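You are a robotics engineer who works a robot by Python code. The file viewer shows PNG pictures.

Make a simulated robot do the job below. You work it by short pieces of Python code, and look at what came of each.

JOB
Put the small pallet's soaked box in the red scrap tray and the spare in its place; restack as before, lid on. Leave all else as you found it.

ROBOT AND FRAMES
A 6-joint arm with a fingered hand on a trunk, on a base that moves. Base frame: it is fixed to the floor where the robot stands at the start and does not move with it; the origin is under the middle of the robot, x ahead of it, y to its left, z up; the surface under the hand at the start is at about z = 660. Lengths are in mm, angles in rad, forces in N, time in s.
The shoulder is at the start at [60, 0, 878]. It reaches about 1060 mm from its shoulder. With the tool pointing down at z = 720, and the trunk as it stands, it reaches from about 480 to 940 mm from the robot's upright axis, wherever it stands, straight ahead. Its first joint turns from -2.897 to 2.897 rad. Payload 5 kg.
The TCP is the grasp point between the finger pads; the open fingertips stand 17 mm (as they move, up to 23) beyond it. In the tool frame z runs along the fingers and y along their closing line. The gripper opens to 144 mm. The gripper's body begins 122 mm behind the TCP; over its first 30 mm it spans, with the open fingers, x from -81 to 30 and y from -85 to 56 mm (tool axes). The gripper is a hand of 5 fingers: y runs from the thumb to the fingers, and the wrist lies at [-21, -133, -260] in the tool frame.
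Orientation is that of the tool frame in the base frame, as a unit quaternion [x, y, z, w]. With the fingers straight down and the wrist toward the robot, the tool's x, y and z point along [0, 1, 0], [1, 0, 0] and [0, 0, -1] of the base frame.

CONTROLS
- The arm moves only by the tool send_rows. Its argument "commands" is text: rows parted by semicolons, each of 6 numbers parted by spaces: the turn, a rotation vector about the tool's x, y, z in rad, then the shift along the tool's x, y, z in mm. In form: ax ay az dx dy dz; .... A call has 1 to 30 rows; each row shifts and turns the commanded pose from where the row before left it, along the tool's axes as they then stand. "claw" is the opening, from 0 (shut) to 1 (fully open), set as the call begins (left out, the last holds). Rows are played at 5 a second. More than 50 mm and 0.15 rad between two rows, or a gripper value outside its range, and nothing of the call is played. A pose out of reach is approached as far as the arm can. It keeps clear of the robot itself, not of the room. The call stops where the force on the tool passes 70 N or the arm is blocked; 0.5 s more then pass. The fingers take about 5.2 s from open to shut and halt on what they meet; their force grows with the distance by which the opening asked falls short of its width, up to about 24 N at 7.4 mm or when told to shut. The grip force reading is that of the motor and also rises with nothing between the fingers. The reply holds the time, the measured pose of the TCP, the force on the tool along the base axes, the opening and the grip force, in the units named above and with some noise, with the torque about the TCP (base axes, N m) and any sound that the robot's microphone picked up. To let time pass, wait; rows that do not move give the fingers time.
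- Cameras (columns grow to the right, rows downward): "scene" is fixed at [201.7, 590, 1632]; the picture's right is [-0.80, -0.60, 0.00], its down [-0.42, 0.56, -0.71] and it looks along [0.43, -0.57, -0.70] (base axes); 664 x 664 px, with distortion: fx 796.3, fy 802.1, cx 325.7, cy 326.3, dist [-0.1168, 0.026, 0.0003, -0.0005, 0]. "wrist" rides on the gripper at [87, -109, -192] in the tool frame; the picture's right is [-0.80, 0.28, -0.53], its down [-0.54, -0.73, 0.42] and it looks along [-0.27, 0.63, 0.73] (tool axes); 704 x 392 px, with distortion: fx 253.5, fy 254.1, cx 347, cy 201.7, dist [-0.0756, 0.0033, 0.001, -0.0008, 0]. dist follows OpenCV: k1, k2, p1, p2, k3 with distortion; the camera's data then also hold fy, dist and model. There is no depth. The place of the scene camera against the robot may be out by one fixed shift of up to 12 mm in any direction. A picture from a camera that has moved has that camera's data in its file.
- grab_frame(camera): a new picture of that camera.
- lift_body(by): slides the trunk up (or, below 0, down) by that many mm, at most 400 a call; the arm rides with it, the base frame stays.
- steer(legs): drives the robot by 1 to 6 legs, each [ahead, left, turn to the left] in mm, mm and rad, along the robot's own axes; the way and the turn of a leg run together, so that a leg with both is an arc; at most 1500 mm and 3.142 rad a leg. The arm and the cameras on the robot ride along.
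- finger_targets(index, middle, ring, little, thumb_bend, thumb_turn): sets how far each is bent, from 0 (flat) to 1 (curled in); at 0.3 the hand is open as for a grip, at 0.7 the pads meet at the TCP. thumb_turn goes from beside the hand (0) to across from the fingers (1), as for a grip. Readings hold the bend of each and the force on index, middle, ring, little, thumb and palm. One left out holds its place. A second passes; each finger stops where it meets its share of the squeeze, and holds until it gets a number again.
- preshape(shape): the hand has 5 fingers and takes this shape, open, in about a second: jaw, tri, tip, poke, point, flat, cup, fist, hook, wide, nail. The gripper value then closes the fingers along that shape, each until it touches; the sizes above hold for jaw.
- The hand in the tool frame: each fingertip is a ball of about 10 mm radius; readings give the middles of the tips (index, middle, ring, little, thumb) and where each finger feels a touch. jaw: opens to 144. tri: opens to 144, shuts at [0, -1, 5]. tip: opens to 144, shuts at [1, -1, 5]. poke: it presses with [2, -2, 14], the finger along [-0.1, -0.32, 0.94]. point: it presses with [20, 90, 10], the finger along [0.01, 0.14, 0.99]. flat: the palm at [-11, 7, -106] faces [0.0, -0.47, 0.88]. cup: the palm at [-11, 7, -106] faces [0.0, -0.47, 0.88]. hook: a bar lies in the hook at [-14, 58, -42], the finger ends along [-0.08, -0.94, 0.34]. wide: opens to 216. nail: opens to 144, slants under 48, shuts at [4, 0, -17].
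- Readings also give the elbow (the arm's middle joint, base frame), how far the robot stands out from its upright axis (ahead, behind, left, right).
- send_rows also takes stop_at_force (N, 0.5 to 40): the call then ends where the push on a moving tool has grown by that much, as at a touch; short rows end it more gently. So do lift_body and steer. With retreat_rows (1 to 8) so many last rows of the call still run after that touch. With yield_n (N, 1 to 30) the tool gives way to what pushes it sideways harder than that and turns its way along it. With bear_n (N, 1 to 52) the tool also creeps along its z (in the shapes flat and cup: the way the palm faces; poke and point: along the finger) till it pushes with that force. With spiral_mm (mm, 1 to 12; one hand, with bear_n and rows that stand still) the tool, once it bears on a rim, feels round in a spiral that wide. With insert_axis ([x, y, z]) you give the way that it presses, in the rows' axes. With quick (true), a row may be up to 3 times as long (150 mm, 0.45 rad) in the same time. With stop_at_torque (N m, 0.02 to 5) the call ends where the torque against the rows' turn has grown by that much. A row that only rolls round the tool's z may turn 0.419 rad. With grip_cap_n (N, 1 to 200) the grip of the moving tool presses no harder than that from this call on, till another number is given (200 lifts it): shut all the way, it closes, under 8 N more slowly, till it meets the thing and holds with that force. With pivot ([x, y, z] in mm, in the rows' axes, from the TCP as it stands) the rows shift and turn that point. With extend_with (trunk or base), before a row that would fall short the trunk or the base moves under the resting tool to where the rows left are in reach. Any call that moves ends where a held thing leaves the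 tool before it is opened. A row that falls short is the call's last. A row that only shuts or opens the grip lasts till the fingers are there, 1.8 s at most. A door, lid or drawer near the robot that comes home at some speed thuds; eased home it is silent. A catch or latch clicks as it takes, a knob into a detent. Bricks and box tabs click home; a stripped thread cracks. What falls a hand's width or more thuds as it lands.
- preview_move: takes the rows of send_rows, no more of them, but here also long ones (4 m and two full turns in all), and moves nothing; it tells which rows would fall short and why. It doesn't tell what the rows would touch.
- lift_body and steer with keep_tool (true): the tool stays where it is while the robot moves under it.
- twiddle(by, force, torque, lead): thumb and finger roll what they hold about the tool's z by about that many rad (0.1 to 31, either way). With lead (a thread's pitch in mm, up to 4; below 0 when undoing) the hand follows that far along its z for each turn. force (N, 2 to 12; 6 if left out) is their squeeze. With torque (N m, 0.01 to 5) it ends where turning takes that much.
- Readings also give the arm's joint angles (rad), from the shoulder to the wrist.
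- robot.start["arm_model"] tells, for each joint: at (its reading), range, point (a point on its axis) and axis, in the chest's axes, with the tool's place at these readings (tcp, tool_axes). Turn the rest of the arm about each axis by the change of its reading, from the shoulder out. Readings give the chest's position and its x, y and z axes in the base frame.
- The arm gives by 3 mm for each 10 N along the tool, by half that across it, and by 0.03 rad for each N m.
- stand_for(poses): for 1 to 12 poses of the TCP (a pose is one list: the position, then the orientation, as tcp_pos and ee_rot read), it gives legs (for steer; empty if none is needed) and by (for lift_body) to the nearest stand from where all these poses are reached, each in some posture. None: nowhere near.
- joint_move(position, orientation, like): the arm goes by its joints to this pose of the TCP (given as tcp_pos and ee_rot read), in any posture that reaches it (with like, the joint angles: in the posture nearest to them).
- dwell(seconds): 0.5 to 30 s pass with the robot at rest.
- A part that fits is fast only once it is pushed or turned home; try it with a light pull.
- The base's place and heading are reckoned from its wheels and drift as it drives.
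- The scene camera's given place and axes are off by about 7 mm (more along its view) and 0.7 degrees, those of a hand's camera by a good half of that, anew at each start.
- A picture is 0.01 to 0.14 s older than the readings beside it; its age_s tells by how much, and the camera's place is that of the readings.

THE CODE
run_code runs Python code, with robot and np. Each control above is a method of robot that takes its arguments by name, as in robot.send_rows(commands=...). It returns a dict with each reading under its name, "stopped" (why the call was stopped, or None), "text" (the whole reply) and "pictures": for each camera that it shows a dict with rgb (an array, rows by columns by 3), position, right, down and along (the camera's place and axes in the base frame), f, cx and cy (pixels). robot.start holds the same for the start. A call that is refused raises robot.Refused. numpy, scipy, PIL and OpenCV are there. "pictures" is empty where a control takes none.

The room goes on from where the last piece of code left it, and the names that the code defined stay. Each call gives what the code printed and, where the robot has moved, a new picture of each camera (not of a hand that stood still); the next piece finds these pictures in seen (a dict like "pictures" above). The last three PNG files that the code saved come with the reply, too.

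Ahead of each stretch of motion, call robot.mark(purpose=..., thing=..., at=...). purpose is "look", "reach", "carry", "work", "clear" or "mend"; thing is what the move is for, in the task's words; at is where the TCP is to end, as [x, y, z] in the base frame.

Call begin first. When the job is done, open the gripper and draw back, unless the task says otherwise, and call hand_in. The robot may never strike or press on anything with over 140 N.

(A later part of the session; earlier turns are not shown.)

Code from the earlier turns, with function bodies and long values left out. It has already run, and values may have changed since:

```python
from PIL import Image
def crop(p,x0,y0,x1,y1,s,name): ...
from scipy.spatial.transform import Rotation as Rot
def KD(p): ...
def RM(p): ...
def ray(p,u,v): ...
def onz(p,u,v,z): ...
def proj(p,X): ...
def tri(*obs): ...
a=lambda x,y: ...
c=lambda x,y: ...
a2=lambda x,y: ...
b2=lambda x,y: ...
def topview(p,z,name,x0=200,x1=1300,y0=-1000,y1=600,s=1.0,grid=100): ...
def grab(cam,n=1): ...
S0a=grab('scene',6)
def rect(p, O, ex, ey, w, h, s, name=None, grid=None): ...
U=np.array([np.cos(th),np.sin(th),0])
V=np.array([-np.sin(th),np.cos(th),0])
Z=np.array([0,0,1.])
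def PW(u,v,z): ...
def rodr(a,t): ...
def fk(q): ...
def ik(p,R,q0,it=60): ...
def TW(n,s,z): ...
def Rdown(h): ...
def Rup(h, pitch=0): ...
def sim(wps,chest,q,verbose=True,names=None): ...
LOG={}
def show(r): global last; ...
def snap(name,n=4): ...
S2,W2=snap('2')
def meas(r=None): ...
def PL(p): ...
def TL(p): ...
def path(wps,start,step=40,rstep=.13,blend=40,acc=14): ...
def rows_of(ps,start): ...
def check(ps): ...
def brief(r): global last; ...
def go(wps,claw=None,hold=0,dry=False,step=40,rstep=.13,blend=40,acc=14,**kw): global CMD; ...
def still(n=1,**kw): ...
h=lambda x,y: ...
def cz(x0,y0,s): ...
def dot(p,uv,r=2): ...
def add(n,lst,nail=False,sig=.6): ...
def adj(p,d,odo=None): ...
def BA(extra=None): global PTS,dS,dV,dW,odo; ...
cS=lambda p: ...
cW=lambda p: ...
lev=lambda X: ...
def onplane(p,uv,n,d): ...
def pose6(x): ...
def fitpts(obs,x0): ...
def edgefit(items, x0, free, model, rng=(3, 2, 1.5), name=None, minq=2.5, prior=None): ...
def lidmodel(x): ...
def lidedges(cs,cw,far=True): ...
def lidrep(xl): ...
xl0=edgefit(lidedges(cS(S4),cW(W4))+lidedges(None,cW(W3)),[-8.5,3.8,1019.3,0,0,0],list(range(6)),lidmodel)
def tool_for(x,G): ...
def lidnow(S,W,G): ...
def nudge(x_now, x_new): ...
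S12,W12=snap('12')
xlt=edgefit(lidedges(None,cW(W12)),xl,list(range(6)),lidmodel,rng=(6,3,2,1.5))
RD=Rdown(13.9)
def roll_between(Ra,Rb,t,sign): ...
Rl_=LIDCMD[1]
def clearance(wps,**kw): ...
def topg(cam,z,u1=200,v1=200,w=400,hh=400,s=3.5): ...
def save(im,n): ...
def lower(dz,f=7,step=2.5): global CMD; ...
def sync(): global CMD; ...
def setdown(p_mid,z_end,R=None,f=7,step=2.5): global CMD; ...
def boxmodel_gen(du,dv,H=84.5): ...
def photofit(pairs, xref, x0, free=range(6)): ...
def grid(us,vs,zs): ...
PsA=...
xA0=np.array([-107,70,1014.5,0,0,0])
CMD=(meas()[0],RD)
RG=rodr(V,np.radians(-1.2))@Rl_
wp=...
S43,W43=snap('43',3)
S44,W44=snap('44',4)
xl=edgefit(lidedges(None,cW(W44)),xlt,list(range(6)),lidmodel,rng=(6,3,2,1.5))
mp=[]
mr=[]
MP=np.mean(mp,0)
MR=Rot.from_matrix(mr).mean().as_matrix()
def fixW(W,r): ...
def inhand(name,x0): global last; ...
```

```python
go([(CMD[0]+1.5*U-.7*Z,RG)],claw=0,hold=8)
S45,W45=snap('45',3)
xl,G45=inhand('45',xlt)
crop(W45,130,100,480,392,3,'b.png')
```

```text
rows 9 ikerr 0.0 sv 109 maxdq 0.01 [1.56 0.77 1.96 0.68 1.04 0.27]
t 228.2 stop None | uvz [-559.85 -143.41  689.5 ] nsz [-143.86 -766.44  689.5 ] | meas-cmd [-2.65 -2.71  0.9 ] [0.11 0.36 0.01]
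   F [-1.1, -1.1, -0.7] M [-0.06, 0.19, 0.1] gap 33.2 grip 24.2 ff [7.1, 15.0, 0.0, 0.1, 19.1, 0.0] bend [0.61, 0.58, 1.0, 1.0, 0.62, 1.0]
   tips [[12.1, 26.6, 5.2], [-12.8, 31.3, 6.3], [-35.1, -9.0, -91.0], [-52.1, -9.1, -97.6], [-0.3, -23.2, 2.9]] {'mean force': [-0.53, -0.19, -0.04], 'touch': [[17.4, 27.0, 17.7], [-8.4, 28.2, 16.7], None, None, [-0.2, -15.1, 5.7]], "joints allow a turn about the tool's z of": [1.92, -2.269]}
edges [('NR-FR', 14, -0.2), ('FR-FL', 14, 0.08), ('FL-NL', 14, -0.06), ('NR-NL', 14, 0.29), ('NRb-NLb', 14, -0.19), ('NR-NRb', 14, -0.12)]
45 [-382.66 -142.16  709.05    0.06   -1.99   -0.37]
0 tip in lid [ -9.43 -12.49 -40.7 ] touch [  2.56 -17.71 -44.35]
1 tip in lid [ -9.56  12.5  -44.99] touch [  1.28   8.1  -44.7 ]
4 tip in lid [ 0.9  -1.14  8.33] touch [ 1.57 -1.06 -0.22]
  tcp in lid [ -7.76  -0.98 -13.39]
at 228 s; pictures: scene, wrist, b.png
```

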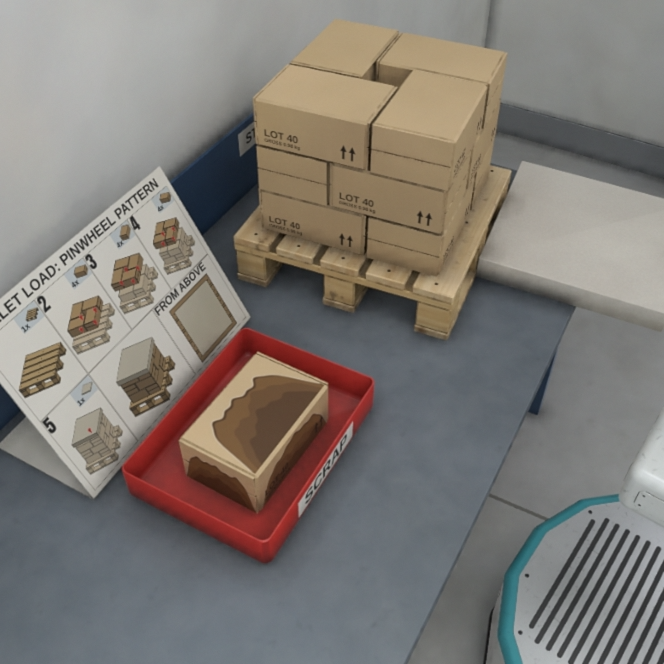

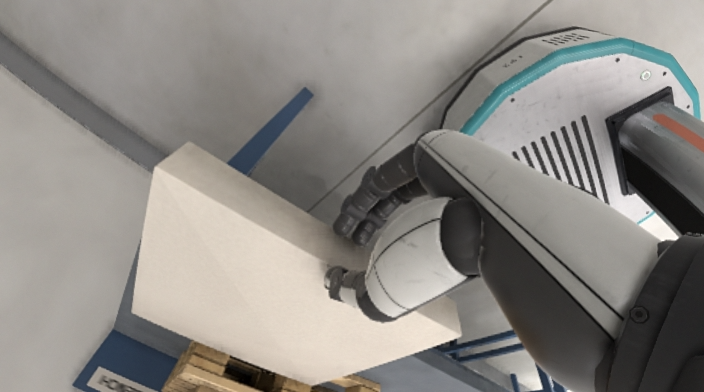

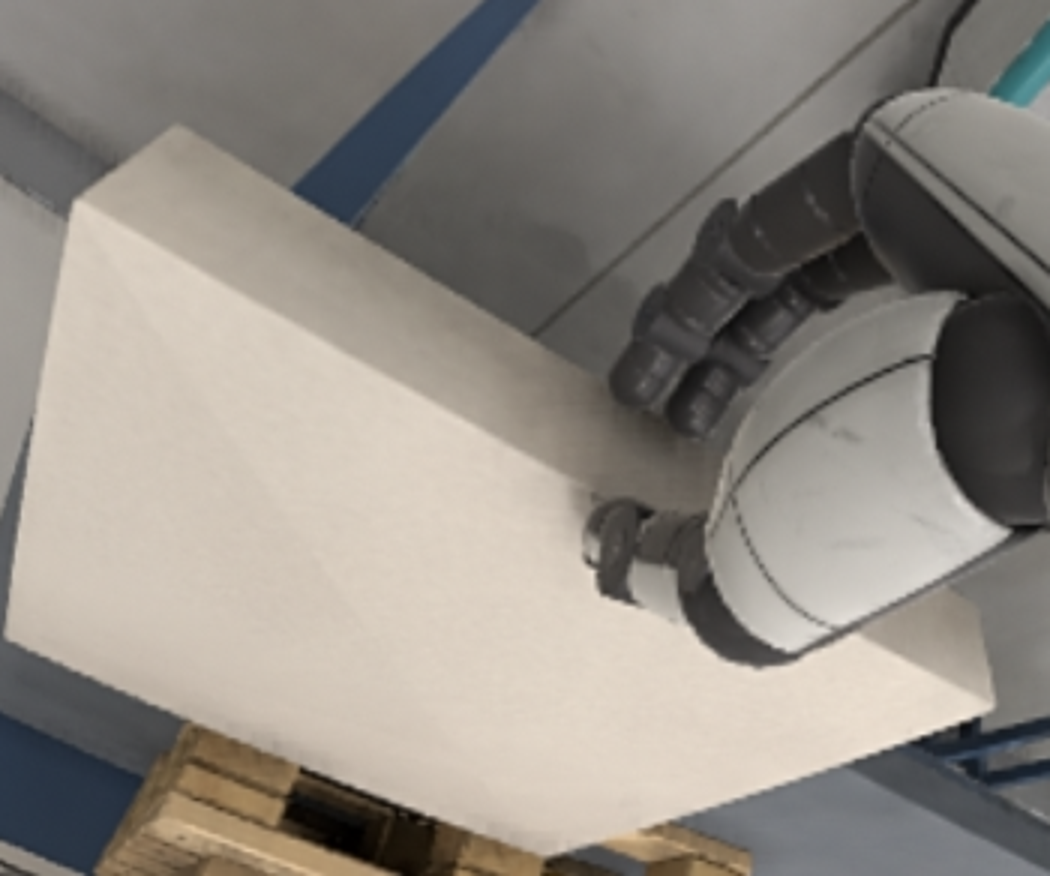

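```python
robot.mark(purpose='carry',thing='lid',at=tool_for([-7,4,1019,0,0,0],G45)[0].round().tolist())
CMD=(meas()[0],CMD[1])
go([(CMD[0]-7*U+14*Z,CMD[1])],step=4,acc=2,hold=3)
S46,W46=snap('46',3)
xl,G46=inhand('46',xl+[-7,0,14,0,0,0])
```

```text
rows 9 ikerr 0.0 sv 110 maxdq 0.01 [1.58 0.74 1.96 0.64 1.07 0.28]
t 230.3 stop None | uvz [-564.99 -141.72  703.9 ] nsz [-149.14 -765.26  703.9 ] | meas-cmd [1.85 1.69 0.4 ] [-0.05  0.04 -0.27]
   F [0.5, 1.0, -1.1] M [-0.02, 0.16, 0.03] gap 33.2 grip 24.4 ff [7.3, 14.0, 0.1, 0.1, 19.1, 0.0] bend [0.61, 0.58, 1.0, 1.0, 0.62, 1.0]
   tips [[12.1, 26.6, 5.2], [-11.8, 30.4, 7.2], [-35.6, -7.0, -93.4], [-52.3, -8.1, -99.7], [-0.3, -23.2, 2.9]] {'mean force': [-0.19, -0.05, -0.94], 'touch': [[17.8, 27.0, 15.9], [-7.0, 27.4, 17.8], None, None, [0.1, -15.1, 5.0]], "joints allow a turn about the tool's z of": [1.92, -2.269]}
edges [('NR-FR', 14, -0.12), ('FR-FL', 14, 0.04), ('FL-NL', 12, -0.05), ('NR-NL', 14, 0.21), ('NRb-NLb', 14, -0.16), ('NR-NRb', 14, -0.05)]
46 [-387.92 -143.99  724.61   -1.14   -2.34   -0.6 ]
0 tip in lid [ -9.3  -12.63 -40.79] touch [  1.04 -18.09 -44.01]
1 tip in lid [ -8.72  11.37 -44.44] touch [  2.37   6.75 -44.33]
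4 tip in lid [ 0.91 -1.14  8.23] touch [ 0.89 -1.36 -0.15]
  tcp in lid [ -7.78  -1.1  -13.48]
at 230 s; pictures: scene, wrist
```

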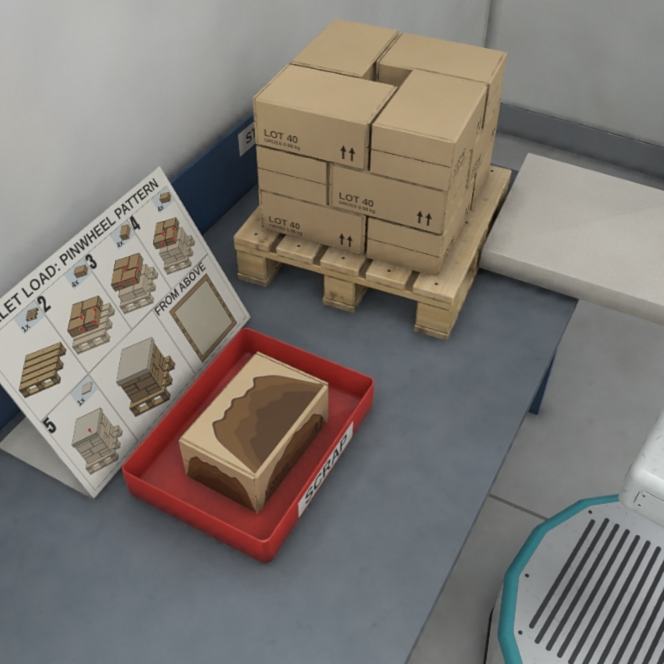

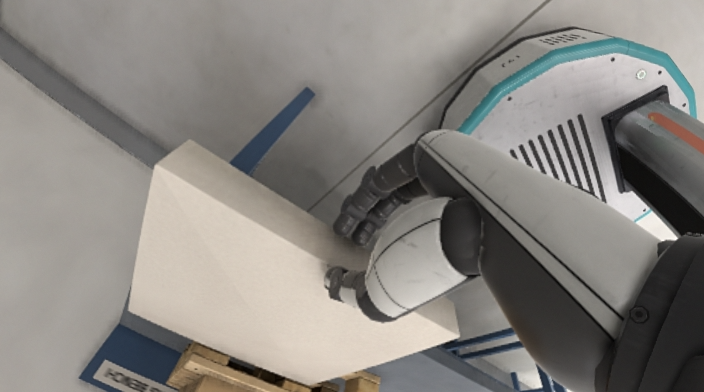

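```python
CMD=(meas()[0],CMD[1])
wp=[tool_for([-394,-140,1094,0,-2,0],G46),tool_for([-60,-15,1090,0,-1,0],G46),tool_for([-8,4,1072,0,0,0],G46)]
go(wp,step=30,acc=6,blend=[65,25])
S47,W47=snap('47',4)
xl=lidnow(S47,W47,G46);G47=lidrep(xl);print('start',xl0)
xw,_=inhand('47',xl)
crop(S47,220,0,560,220,4,'a.png');crop(W47,130,30,480,392,3,'b.png')
```

```text
rows 31 ikerr 0.1 sv 106 maxdq 0.08 [ 0.63 -0.04  1.97  0.41  1.04  1.63]
Traceback (most recent call last):
  File "code63", line 4, in <module>
    go(wp,step=30,acc=6,blend=[65,25])
    ~~^^^^^^^^^^^^^^^^^^^^^^^^^^^^^^^^
  File "code8", line 47, in go
    assert me<3 and len(rows)<=30
           ^^^^^^^^^^^^^^^^^^^^^^
AssertionError
at 230 s; pictures: none, as the robot has not moved
```

```python
go(wp,step=31.5,acc=6,blend=[65,25])
S47,W47=snap('47',4)
xl=lidnow(S47,W47,G46);G47=lidrep(xl);print('start',xl0)
xw,_=inhand('47',xl)
crop(S47,220,0,560,220,4,'a.png');crop(W47,130,30,480,392,3,'b.png')
```

```text
rows 30 ikerr 0.1 sv 106 maxdq 0.08 [ 0.63 -0.04  1.97  0.41  1.04  1.63]
t 237.3 stop None | uvz [-184.6     0.46 1057.2 ] nsz [ 215.88 -587.27 1057.2 ] | meas-cmd [ 1.18 -2.44 -1.32] [ 0.1   0.17 -0.13]
   F [0.2, -0.1, -0.8] M [-0.07, 0.19, 0.0] gap 32.8 grip 24.0 ff [6.3, 14.9, 0.0, 0.0, 18.6, 0.1] bend [0.62, 0.59, 1.0, 1.0, 0.62, 1.0]
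   tips [[12.0, 26.6, 4.8], [-12.1, 28.3, 5.2], [-35.9, -5.8, -92.7], [-52.3, -8.1, -99.7], [-0.5, -24.9, 3.7]] {'touch': [[16.7, 26.7, 16.5], [-7.2, 25.6, 16.7], None, None, [0.8, -17.2, 6.0]], "joints allow a turn about the tool's z of": [3.142, -0.873]}
pred [  -6.78    1.12 1070.23   -0.13    0.15    0.13]
edges [('NL-NR', 14, 0.0), ('NL-FL', 13, 0.66), ('FL-FR', 12, 0.18), ('FR-NR', 8, 0.07), ('NLb-FLb', 14, 0.19), ('NR-FR', 14, -0.37), ('FR-FL', 14, 0.05), ('FL-NL', 10, -1.04), ('NR-NL', 14, 0.15), ('NRb-NLb', 14, -0.11), ('NR-NRb', 14, 0.03)]
fit  [  -5.25    3.25 1065.57    1.01    1.75    0.11]
0 tip in lid [-10.4  -11.02 -41.1 ] touch [  0.96 -15.69 -43.95]
1 tip in lid [-10.32  13.11 -42.3 ] touch [  1.48   8.18 -42.38]
4 tip in lid [0.21 0.3  9.58] touch [ 0.71 -0.82  1.54]
start [  -8.6     3.85 1019.18    0.28   -0.3    -0.04]
edges [('NR-FR', 14, -0.38), ('FR-FL', 13, 0.18), ('FL-NL', 13, -0.12), ('NR-NL', 14, 0.27), ('NRb-NLb', 14, -0.2), ('NR-NRb', 14, -0.1)]
47 [  -5.37    3.02 1065.88    0.77    1.84    0.57]
0 tip in lid [-10.15 -11.92 -41.61] touch [  1.24 -16.56 -44.4 ]
1 tip in lid [-10.18  12.2  -43.01] touch [  1.64   7.32 -43.03]
4 tip in lid [ 0.33 -0.14  9.  ] touch [ 0.84 -1.32  0.96]
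  tcp in lid [ -8.87  -0.31 -14.44]
at 237 s; pictures: scene, wrist, a.png, b.png
```

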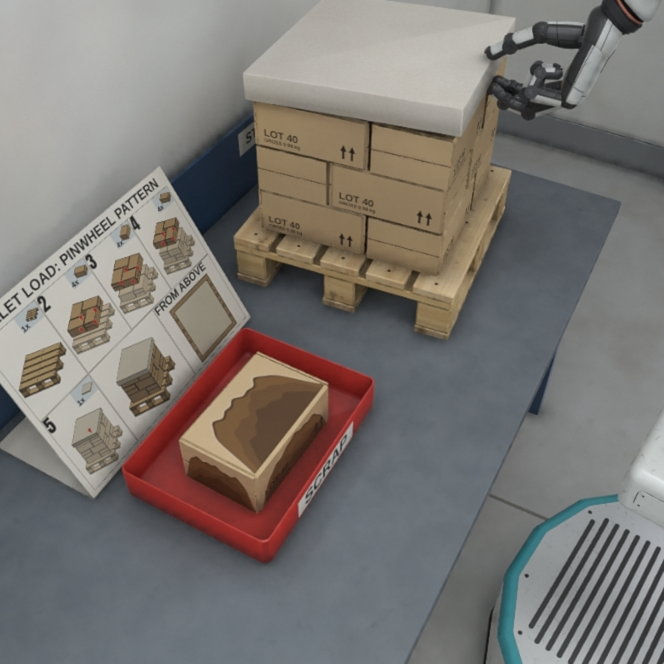

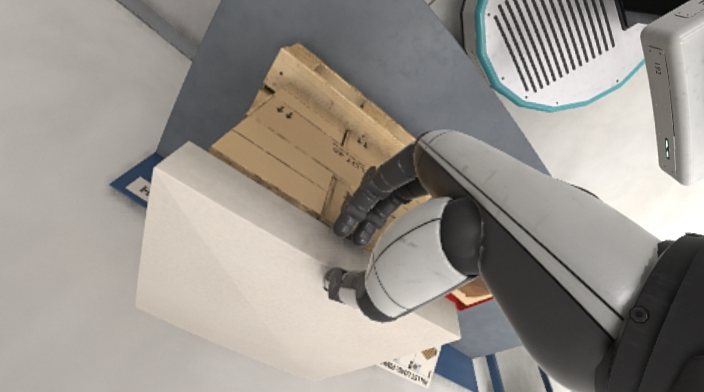

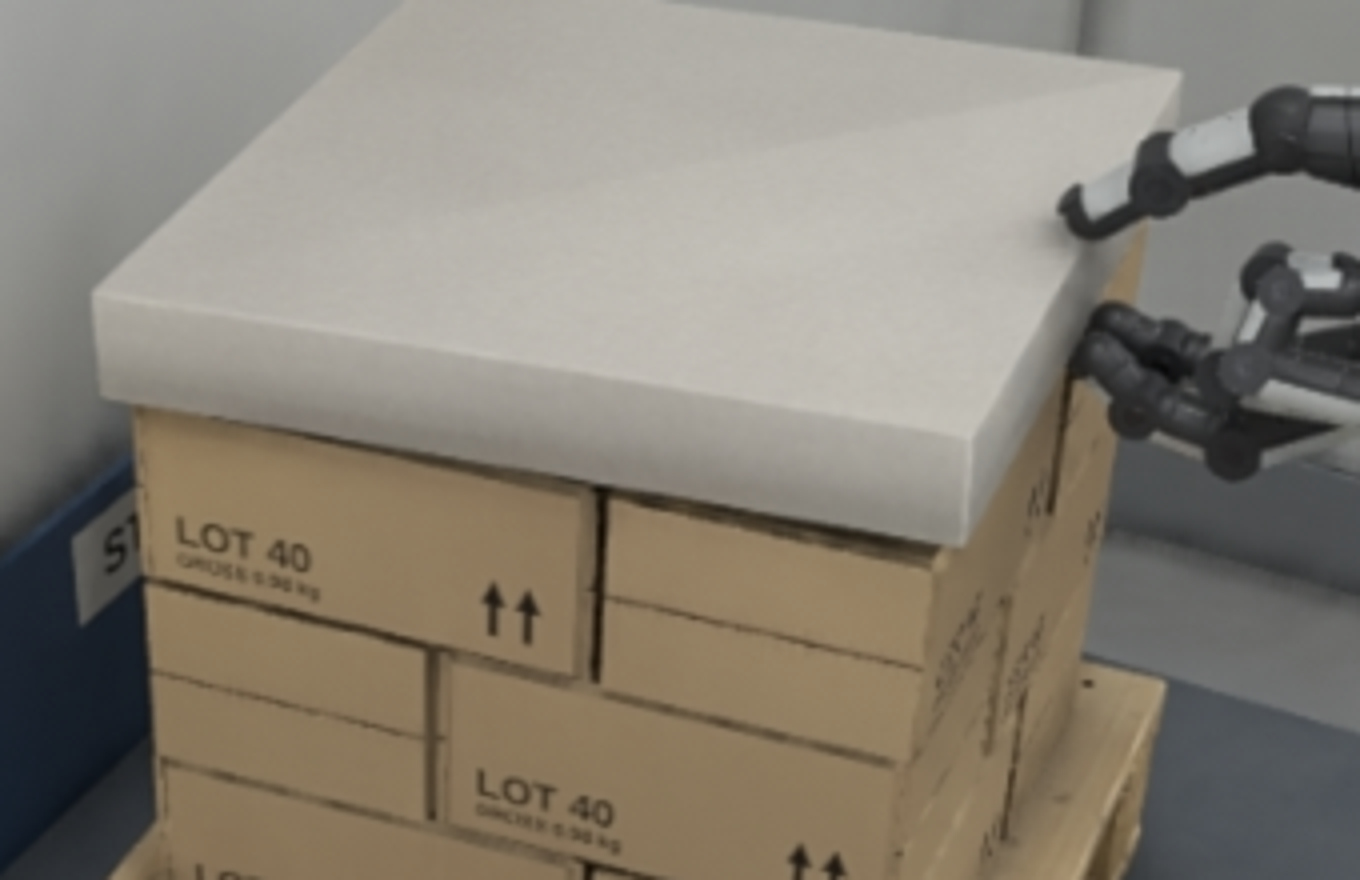

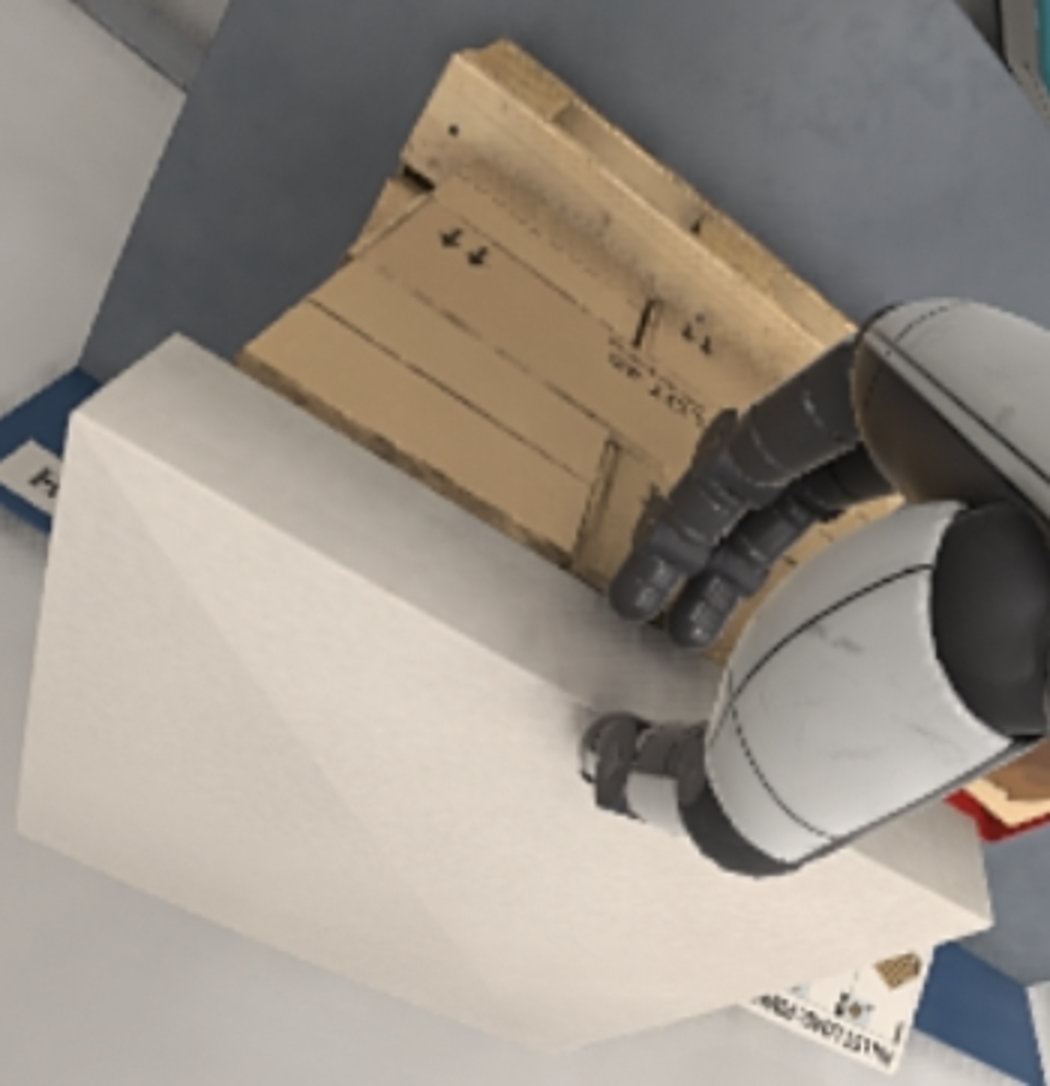

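```python
xn=[-5.3,3.2,1065.7,.95,1.8,.3]
go([nudge(xn,[-8,3.9,1063,.22,.5,0]),nudge(xn,[-8.2,3.9,1046,.22,.3,0])],step=3.5,acc=2,rstep=.01,blend=1.5,hold=2)
S48,W48=snap('48',3)
xl=lidnow(S48,W48,G47);G48=lidrep(xl)
crop(S48,220,0,560,220,4,'a.png')
```

```text
rows 11 ikerr 0.1 sv 98 maxdq 0.02 [ 0.64 -0.04  2.05  0.51  0.95  1.56]
t 239.8 stop None | uvz [-186.93    1.86 1032.5 ] nsz [ 213.42 -586.1  1032.5 ] | meas-cmd [ 1.49 -3.97 -1.58] [ 0.08  0.31 -0.33]
   F [-0.7, 0.5, -1.5] M [-0.05, 0.19, -0.01] gap 33.1 grip 23.9 ff [6.2, 17.9, 0.0, 0.1, 20.6, 0.0] bend [0.62, 0.59, 1.0, 1.0, 0.62, 1.0]
   tips [[12.0, 26.6, 4.8], [-12.1, 28.3, 5.2], [-35.9, -5.8, -92.7], [-52.3, -8.1, -99.7], [-0.5, -24.9, 3.7]] {'mean force': [-0.2, 0.07, -0.96], 'touch': [[16.7, 26.1, 16.4], [-6.5, 25.8, 16.1], None, None, [0.9, -17.3, 6.0]], "joints allow a turn about the tool's z of": [3.316, -0.698]}
pred [  -7.81    1.8  1045.12    0.08    0.39   -0.18]
edges [('NL-NR', 14, -0.01), ('NL-FL', 14, 0.49), ('FL-FR', 14, 0.42), ('FR-NR', 14, 0.39), ('NLb-FLb', 14, -0.16), ('NR-FR', 14, -0.01), ('FR-FL', 14, 0.31), ('FL-NL', 11, -0.32), ('NR-NL', 14, 0.48), ('NRb-NLb', 14, -0.3), ('NR-NRb', 14, 0.0)]
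fit  [  -8.43    5.32 1045.15    0.75    0.79    0.29]
0 tip in lid [ -9.66 -12.8  -42.28] touch [  1.7  -17.63 -44.41]
1 tip in lid [ -9.29  11.32 -43.68] touch [  1.81   5.56 -43.71]
4 tip in lid [ 0.73 -1.18  8.38] touch [ 1.29 -2.48  0.44]
at 240 s; pictures: scene, wrist, a.png
```

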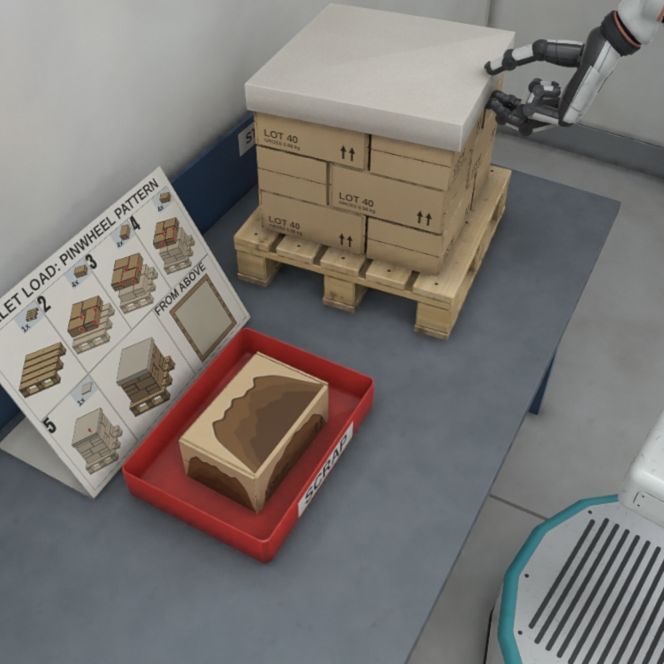

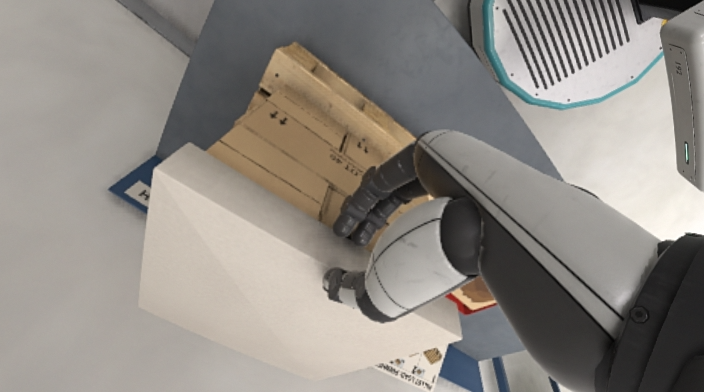

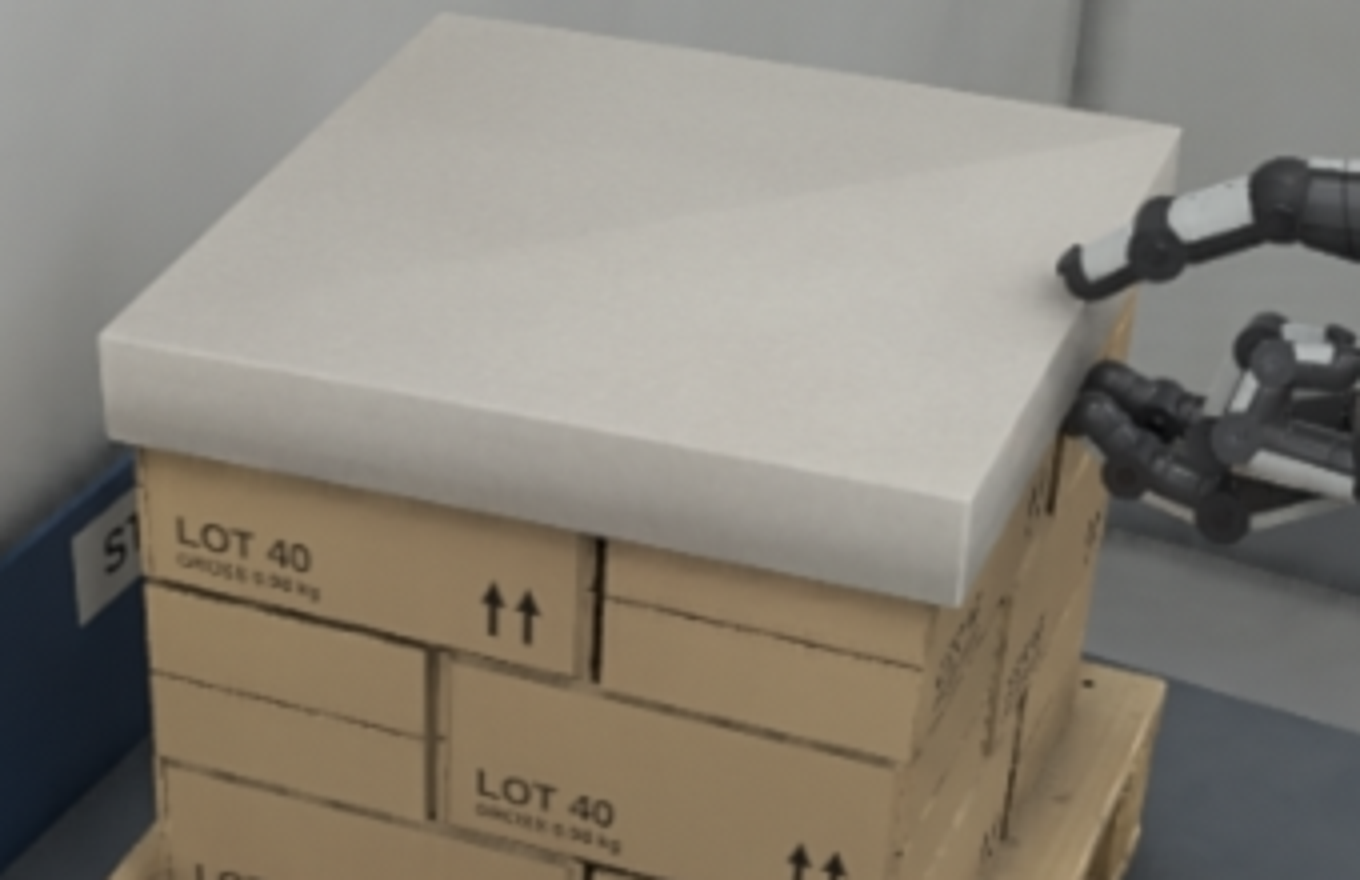

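```python
go([nudge(xl,[-8.3,4.0,1019,.3,-.1,0])],step=5,acc=2,rstep=.01,hold=2)
S49,W49=snap('49',3)
xl=lidnow(S49,W49,G48)
```

```text
rows 10 ikerr 0.1 sv 90 maxdq 0.02 [ 0.64 -0.01  2.11  0.61  0.87  1.49]
t 242.0 stop None | uvz [-185.62    1.74 1005.6 ] nsz [ 214.74 -586.09 1005.6 ] | meas-cmd [ 2.47 -4.1   0.47] [ 0.06  0.25 -0.16]
   F [0.6, 0.2, -1.0] M [-0.08, 0.18, -0.01] gap 33.1 grip 23.6 ff [6.3, 18.0, 0.0, 0.0, 20.9, 0.0] bend [0.62, 0.59, 1.0, 1.0, 0.62, 1.0]
   tips [[12.0, 26.6, 4.8], [-12.1, 28.3, 5.2], [-35.9, -5.8, -92.7], [-52.3, -8.1, -99.7], [-0.5, -24.9, 3.7]] {'mean force': [-0.48, 0.07, -1.51], 'touch': [[17.2, 26.7, 16.6], [-6.6, 26.7, 16.3], None, None, [0.7, -16.5, 6.4]], "joints allow a turn about the tool's z of": [3.316, -0.524]}
pred [  -7.34    4.42 1021.19    0.47   -0.16   -0.04]
edges [('NL-NR', 14, -0.05), ('NL-FL', 14, 0.6), ('FL-FR', 14, 0.24), ('FR-NR', 14, 0.15), ('NLb-FLb', 14, 0.06), ('NR-FR', 14, -0.21), ('FR-FL', 14, 0.14), ('FL-NL', 7, -0.61), ('NR-NL', 14, 0.28), ('NRb-NLb', 14, -0.3), ('NR-NRb', 14, -0.03)]
fit  [  -7.95    2.25 1019.19    0.44   -0.28   -0.17]
at 242 s; pictures: scene, wrist
```

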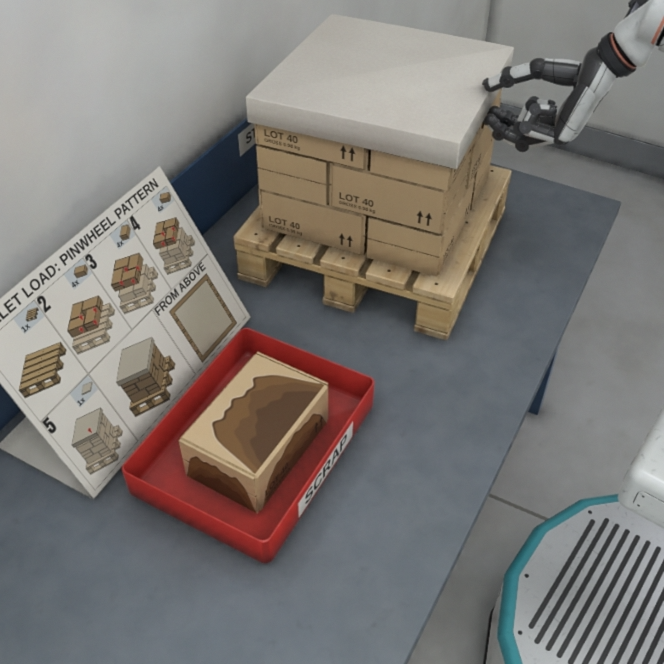

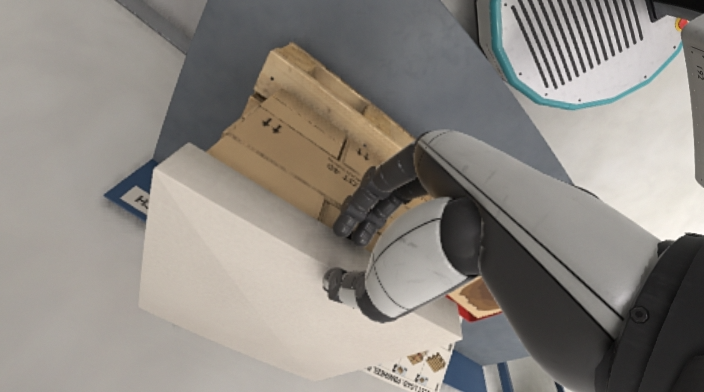

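```python
go([(CMD[0]-1.3*Z+1.0*V,CMD[1])],step=1,hold=1)
robot.mark(purpose='clear',thing='lid',at=PW(-310,-10,1020).round().tolist())
still(2,claw=66/144)
assert max(last['finger forces'])<1
CMD=(meas()[0],CMD[1])
go([(CMD[0]-50*U,CMD[1]),(PW(-310,-10,1020),CMD[1])],claw=1,step=22,acc=7,hold=3)
S50,W50=snap('50',6)
x=edgefit(lidedges(cS(S50),None),xl0,[0,1,3],lidmodel);x0_=edgefit(lidedges(cS(S0a),None),xl0,[0,1,3],lidmodel);print(x-x0_)
A_=np.array(Image.fromarray(S2['rgb']).crop((220,0,540,350)).resize((800,875),Image.BICUBIC));B_=np.array(Image.fromarray(S50['rgb']).crop((220,0,540,350)).resize((800,875),Image.BICUBIC))
save(np.hstack([A_,B_]),'a.png')
g0=S2['rgb'].astype(float);g1=S50['rgb'].astype(float);g1*=np.median(g0/(g1+1e-3),axis=(0,1))
crop(np.clip(abs(g1-g0)*4,0,255).astype('u1'),0,0,664,664,1.8,'b.png');crop(W50,0,0,704,392,2,'c.png')
```

```text
rows 3 ikerr 0.0 sv 90 maxdq 0.01 [ 0.64 -0.02  2.11  0.62  0.87  1.49]
t 243.1 stop None | uvz [-186.42    3.07 1003.4 ] nsz [ 213.81 -584.84 1003.4 ] | meas-cmd [ 1.67 -3.77 -0.43] [ 0.06  0.13 -0.28]
   F [0.3, -0.1, -1.2] M [-0.04, 0.14, 0.0] gap 33.1 grip 24.5 ff [6.2, 17.7, 0.1, 0.0, 20.9, 0.1] bend [0.62, 0.59, 1.0, 1.0, 0.62, 1.0]
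   tips [[12.0, 26.6, 4.8], [-12.1, 28.3, 5.2], [-35.9, -5.8, -92.7], [-52.3, -8.1, -99.7], [-0.5, -24.9, 3.7]] {'touch': [[17.4, 25.7, 16.5], [-7.5, 25.9, 15.1], None, None, [0.9, -16.8, 6.6]], "joints allow a turn about the tool's z of": [3.316, -0.524]}
t 245.0 stop None | uvz [-186.42    3.07 1003.7 ] nsz [ 213.81 -584.84 1003.7 ] | meas-cmd [ 1.67 -3.77 -0.13] [ 0.16 -0.15 -0.23]
   F [-0.2, 0.3, -0.2] M [0.0, 0.03, 0.01] gap 64.6 grip 0.1 ff [0.0, 0.0, 0.1, 0.0, 0.0, 0.1] bend [0.52, 0.52, 0.95, 0.96, 0.52, 1.0]
   tips [[12.8, 42.9, 6.3], [-12.6, 43.0, 5.7], [-34.5, -10.2, -79.1], [-52.4, -11.8, -87.9], [-0.5, -43.7, 3.7]] {'mean force': [0.04, 0.21, -0.19], "joints allow a turn about the tool's z of": [3.316, -0.524]}
rows 12 ikerr 0.2 sv 91 maxdq 0.05 [ 0.94 -0.17  2.23  0.52  1.13  1.22]
t 247.8 stop None | uvz [-311.08   -9.86 1020.6 ] nsz [  90.97 -609.66 1020.6 ] | meas-cmd [-1.08  0.14  0.6 ] [ 0.16 -0.15 -0.23]
   F [0.0, -0.9, -0.7] M [0.03, 0.0, -0.02] gap 136.6 grip 0.1 ff [0.0, 0.0, 0.1, 0.1, 0.0, 0.0] bend [0.32, 0.3, 0.95, 0.96, 0.33, 0.97]
   tips [[11.6, 75.9, 6.3], [-12.5, 81.2, 4.6], [-34.5, -10.2, -79.1], [-52.4, -11.8, -87.9], [0.1, -82.6, 3.6]] {'mean force': [-0.17, 0.28, 0.0], "joints allow a turn about the tool's z of": [3.491, -0.698]}
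edges [('NL-NR', 14, -0.1), ('NL-FL', 14, 0.45), ('FL-FR', 14, 0.37), ('FR-NR', 14, 0.58), ('NLb-FLb', 14, -0.09)]
edges [('NL-NR', 14, -0.13), ('NL-FL', 14, 0.48), ('FL-FR', 14, 0.29), ('FR-NR', 14, 0.44), ('NLb-FLb', 14, -0.12)]
[-0.53  0.92  0.   -0.36  0.    0.  ]
at 251 s; pictures: scene, wrist, a.png, b.png, c.png
```

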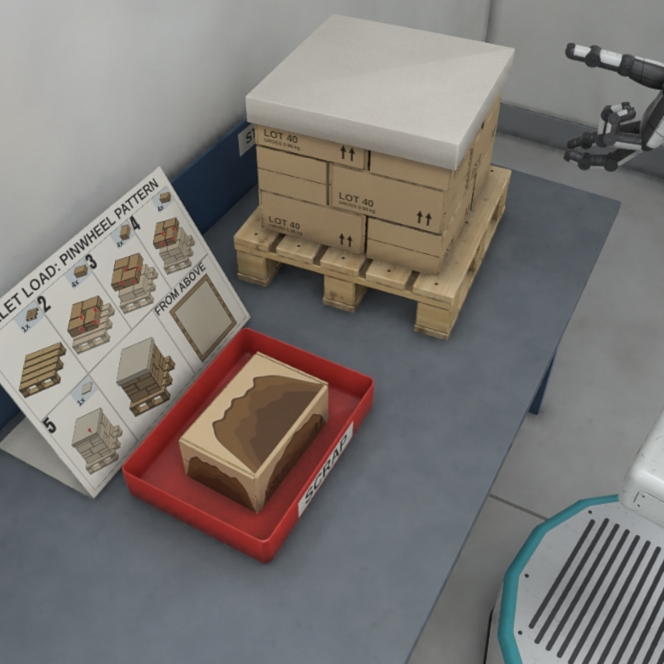

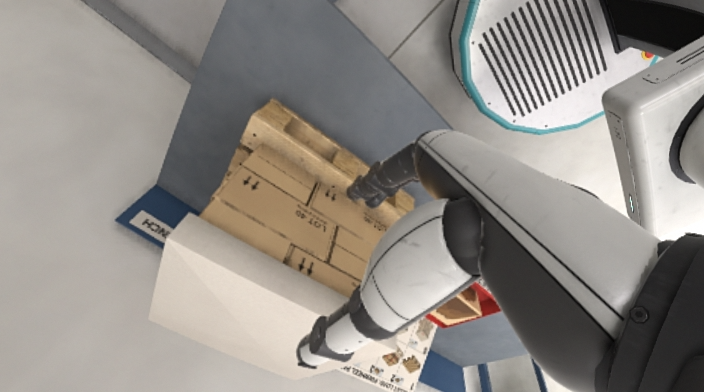

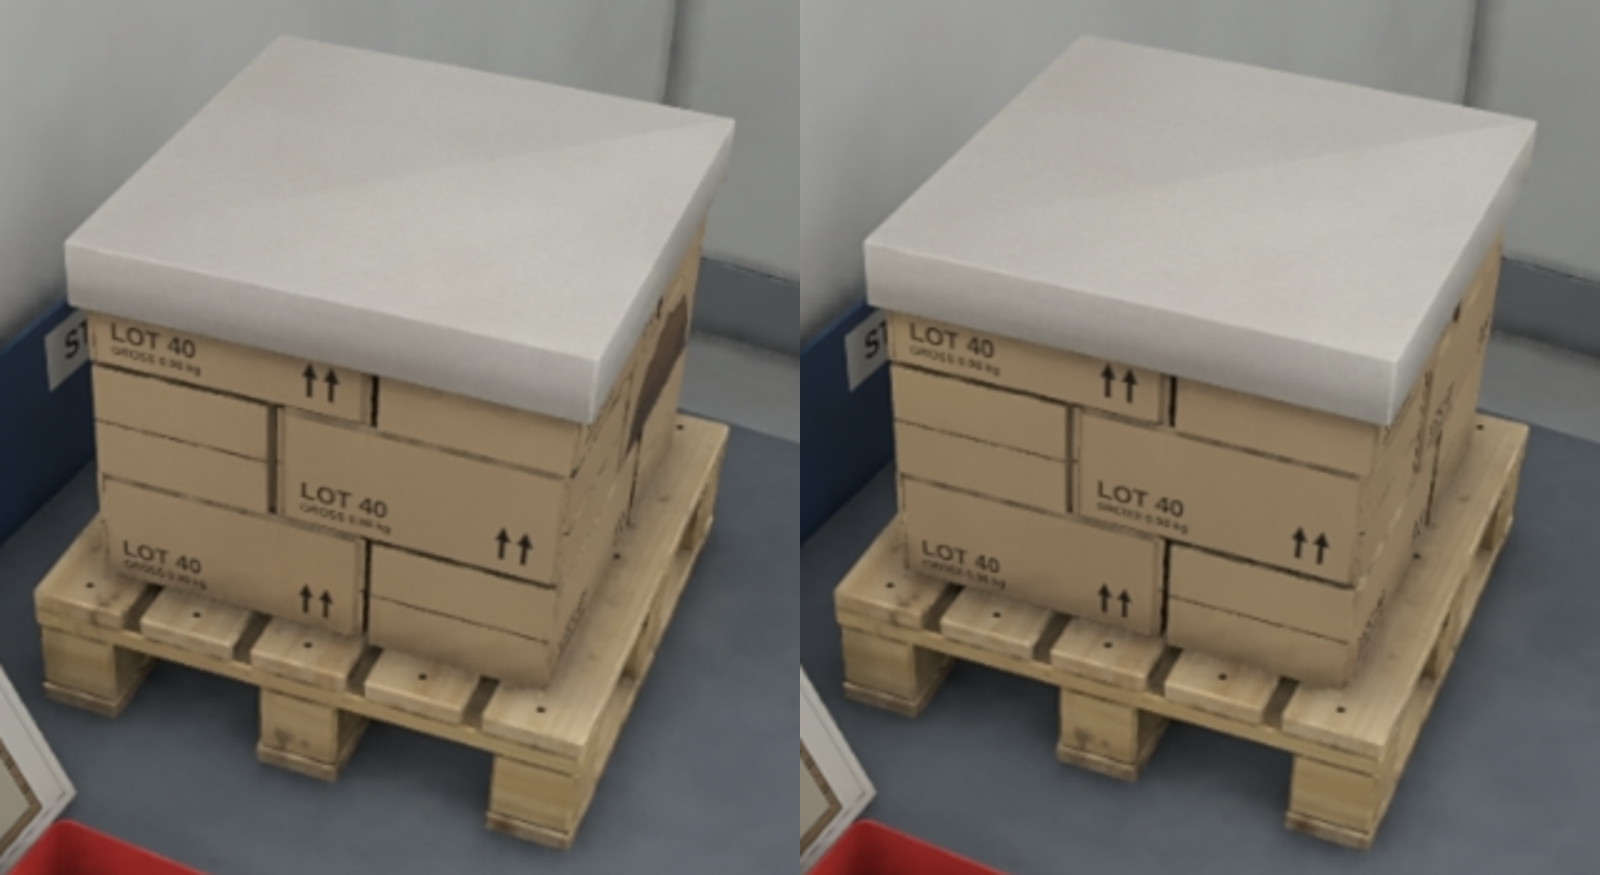

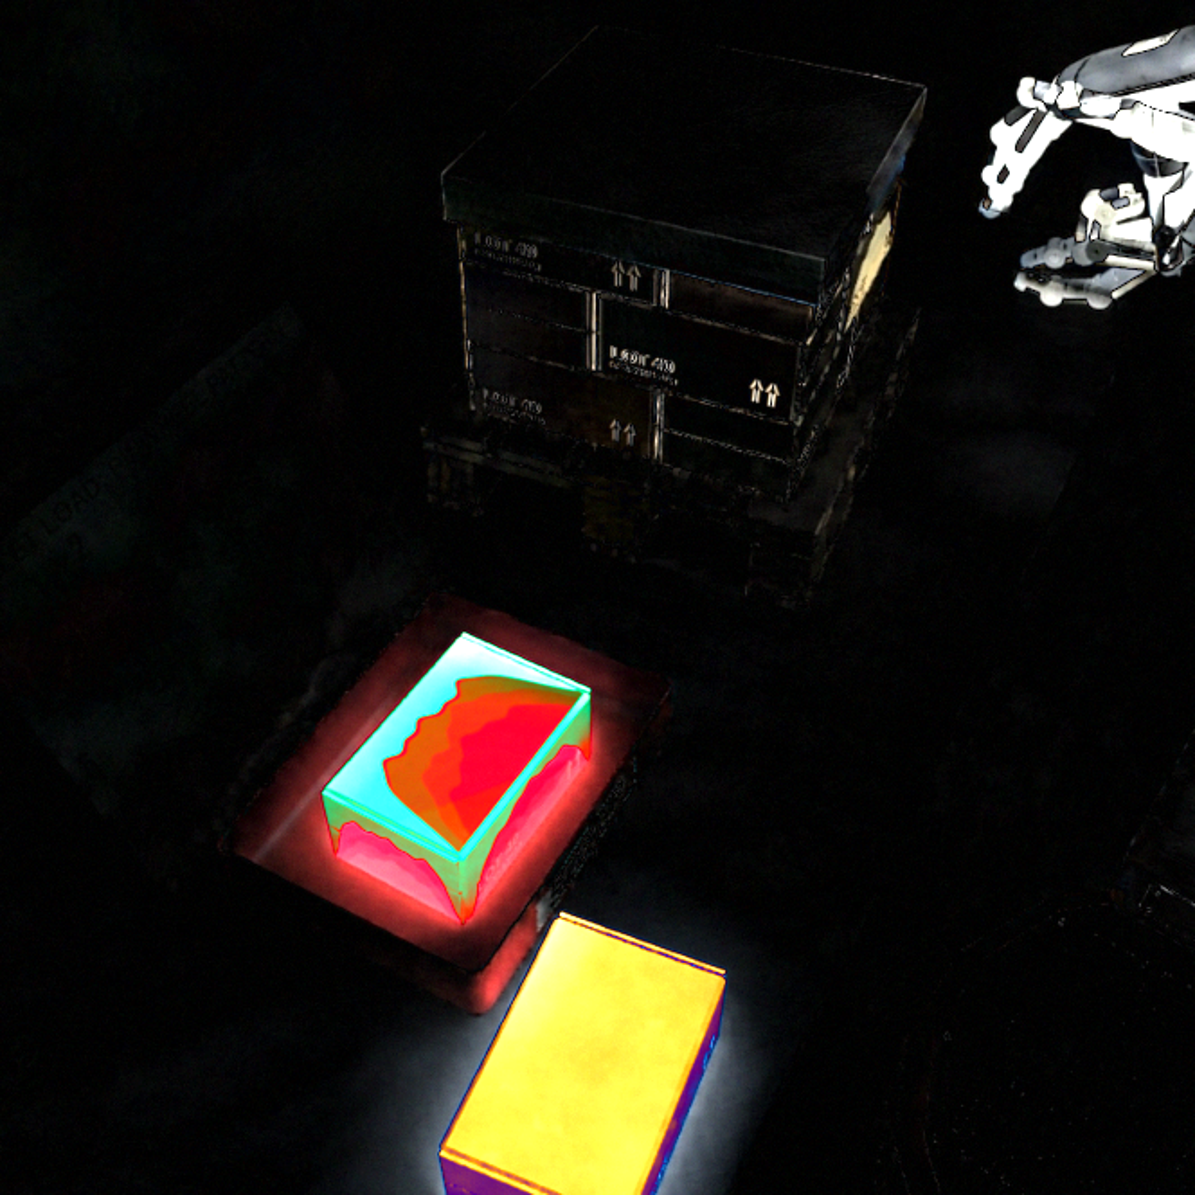

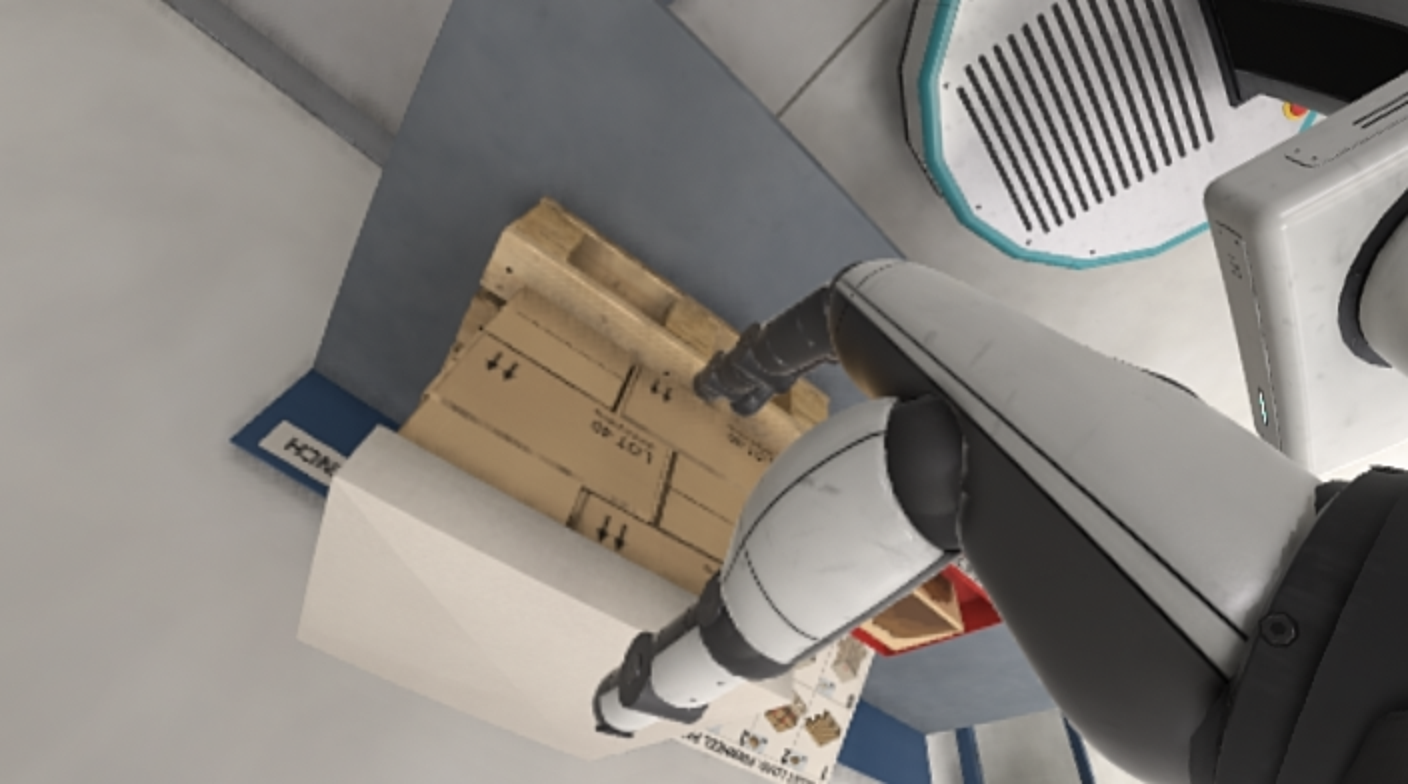

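Request:
hand_in()

```text
Handed in.
```

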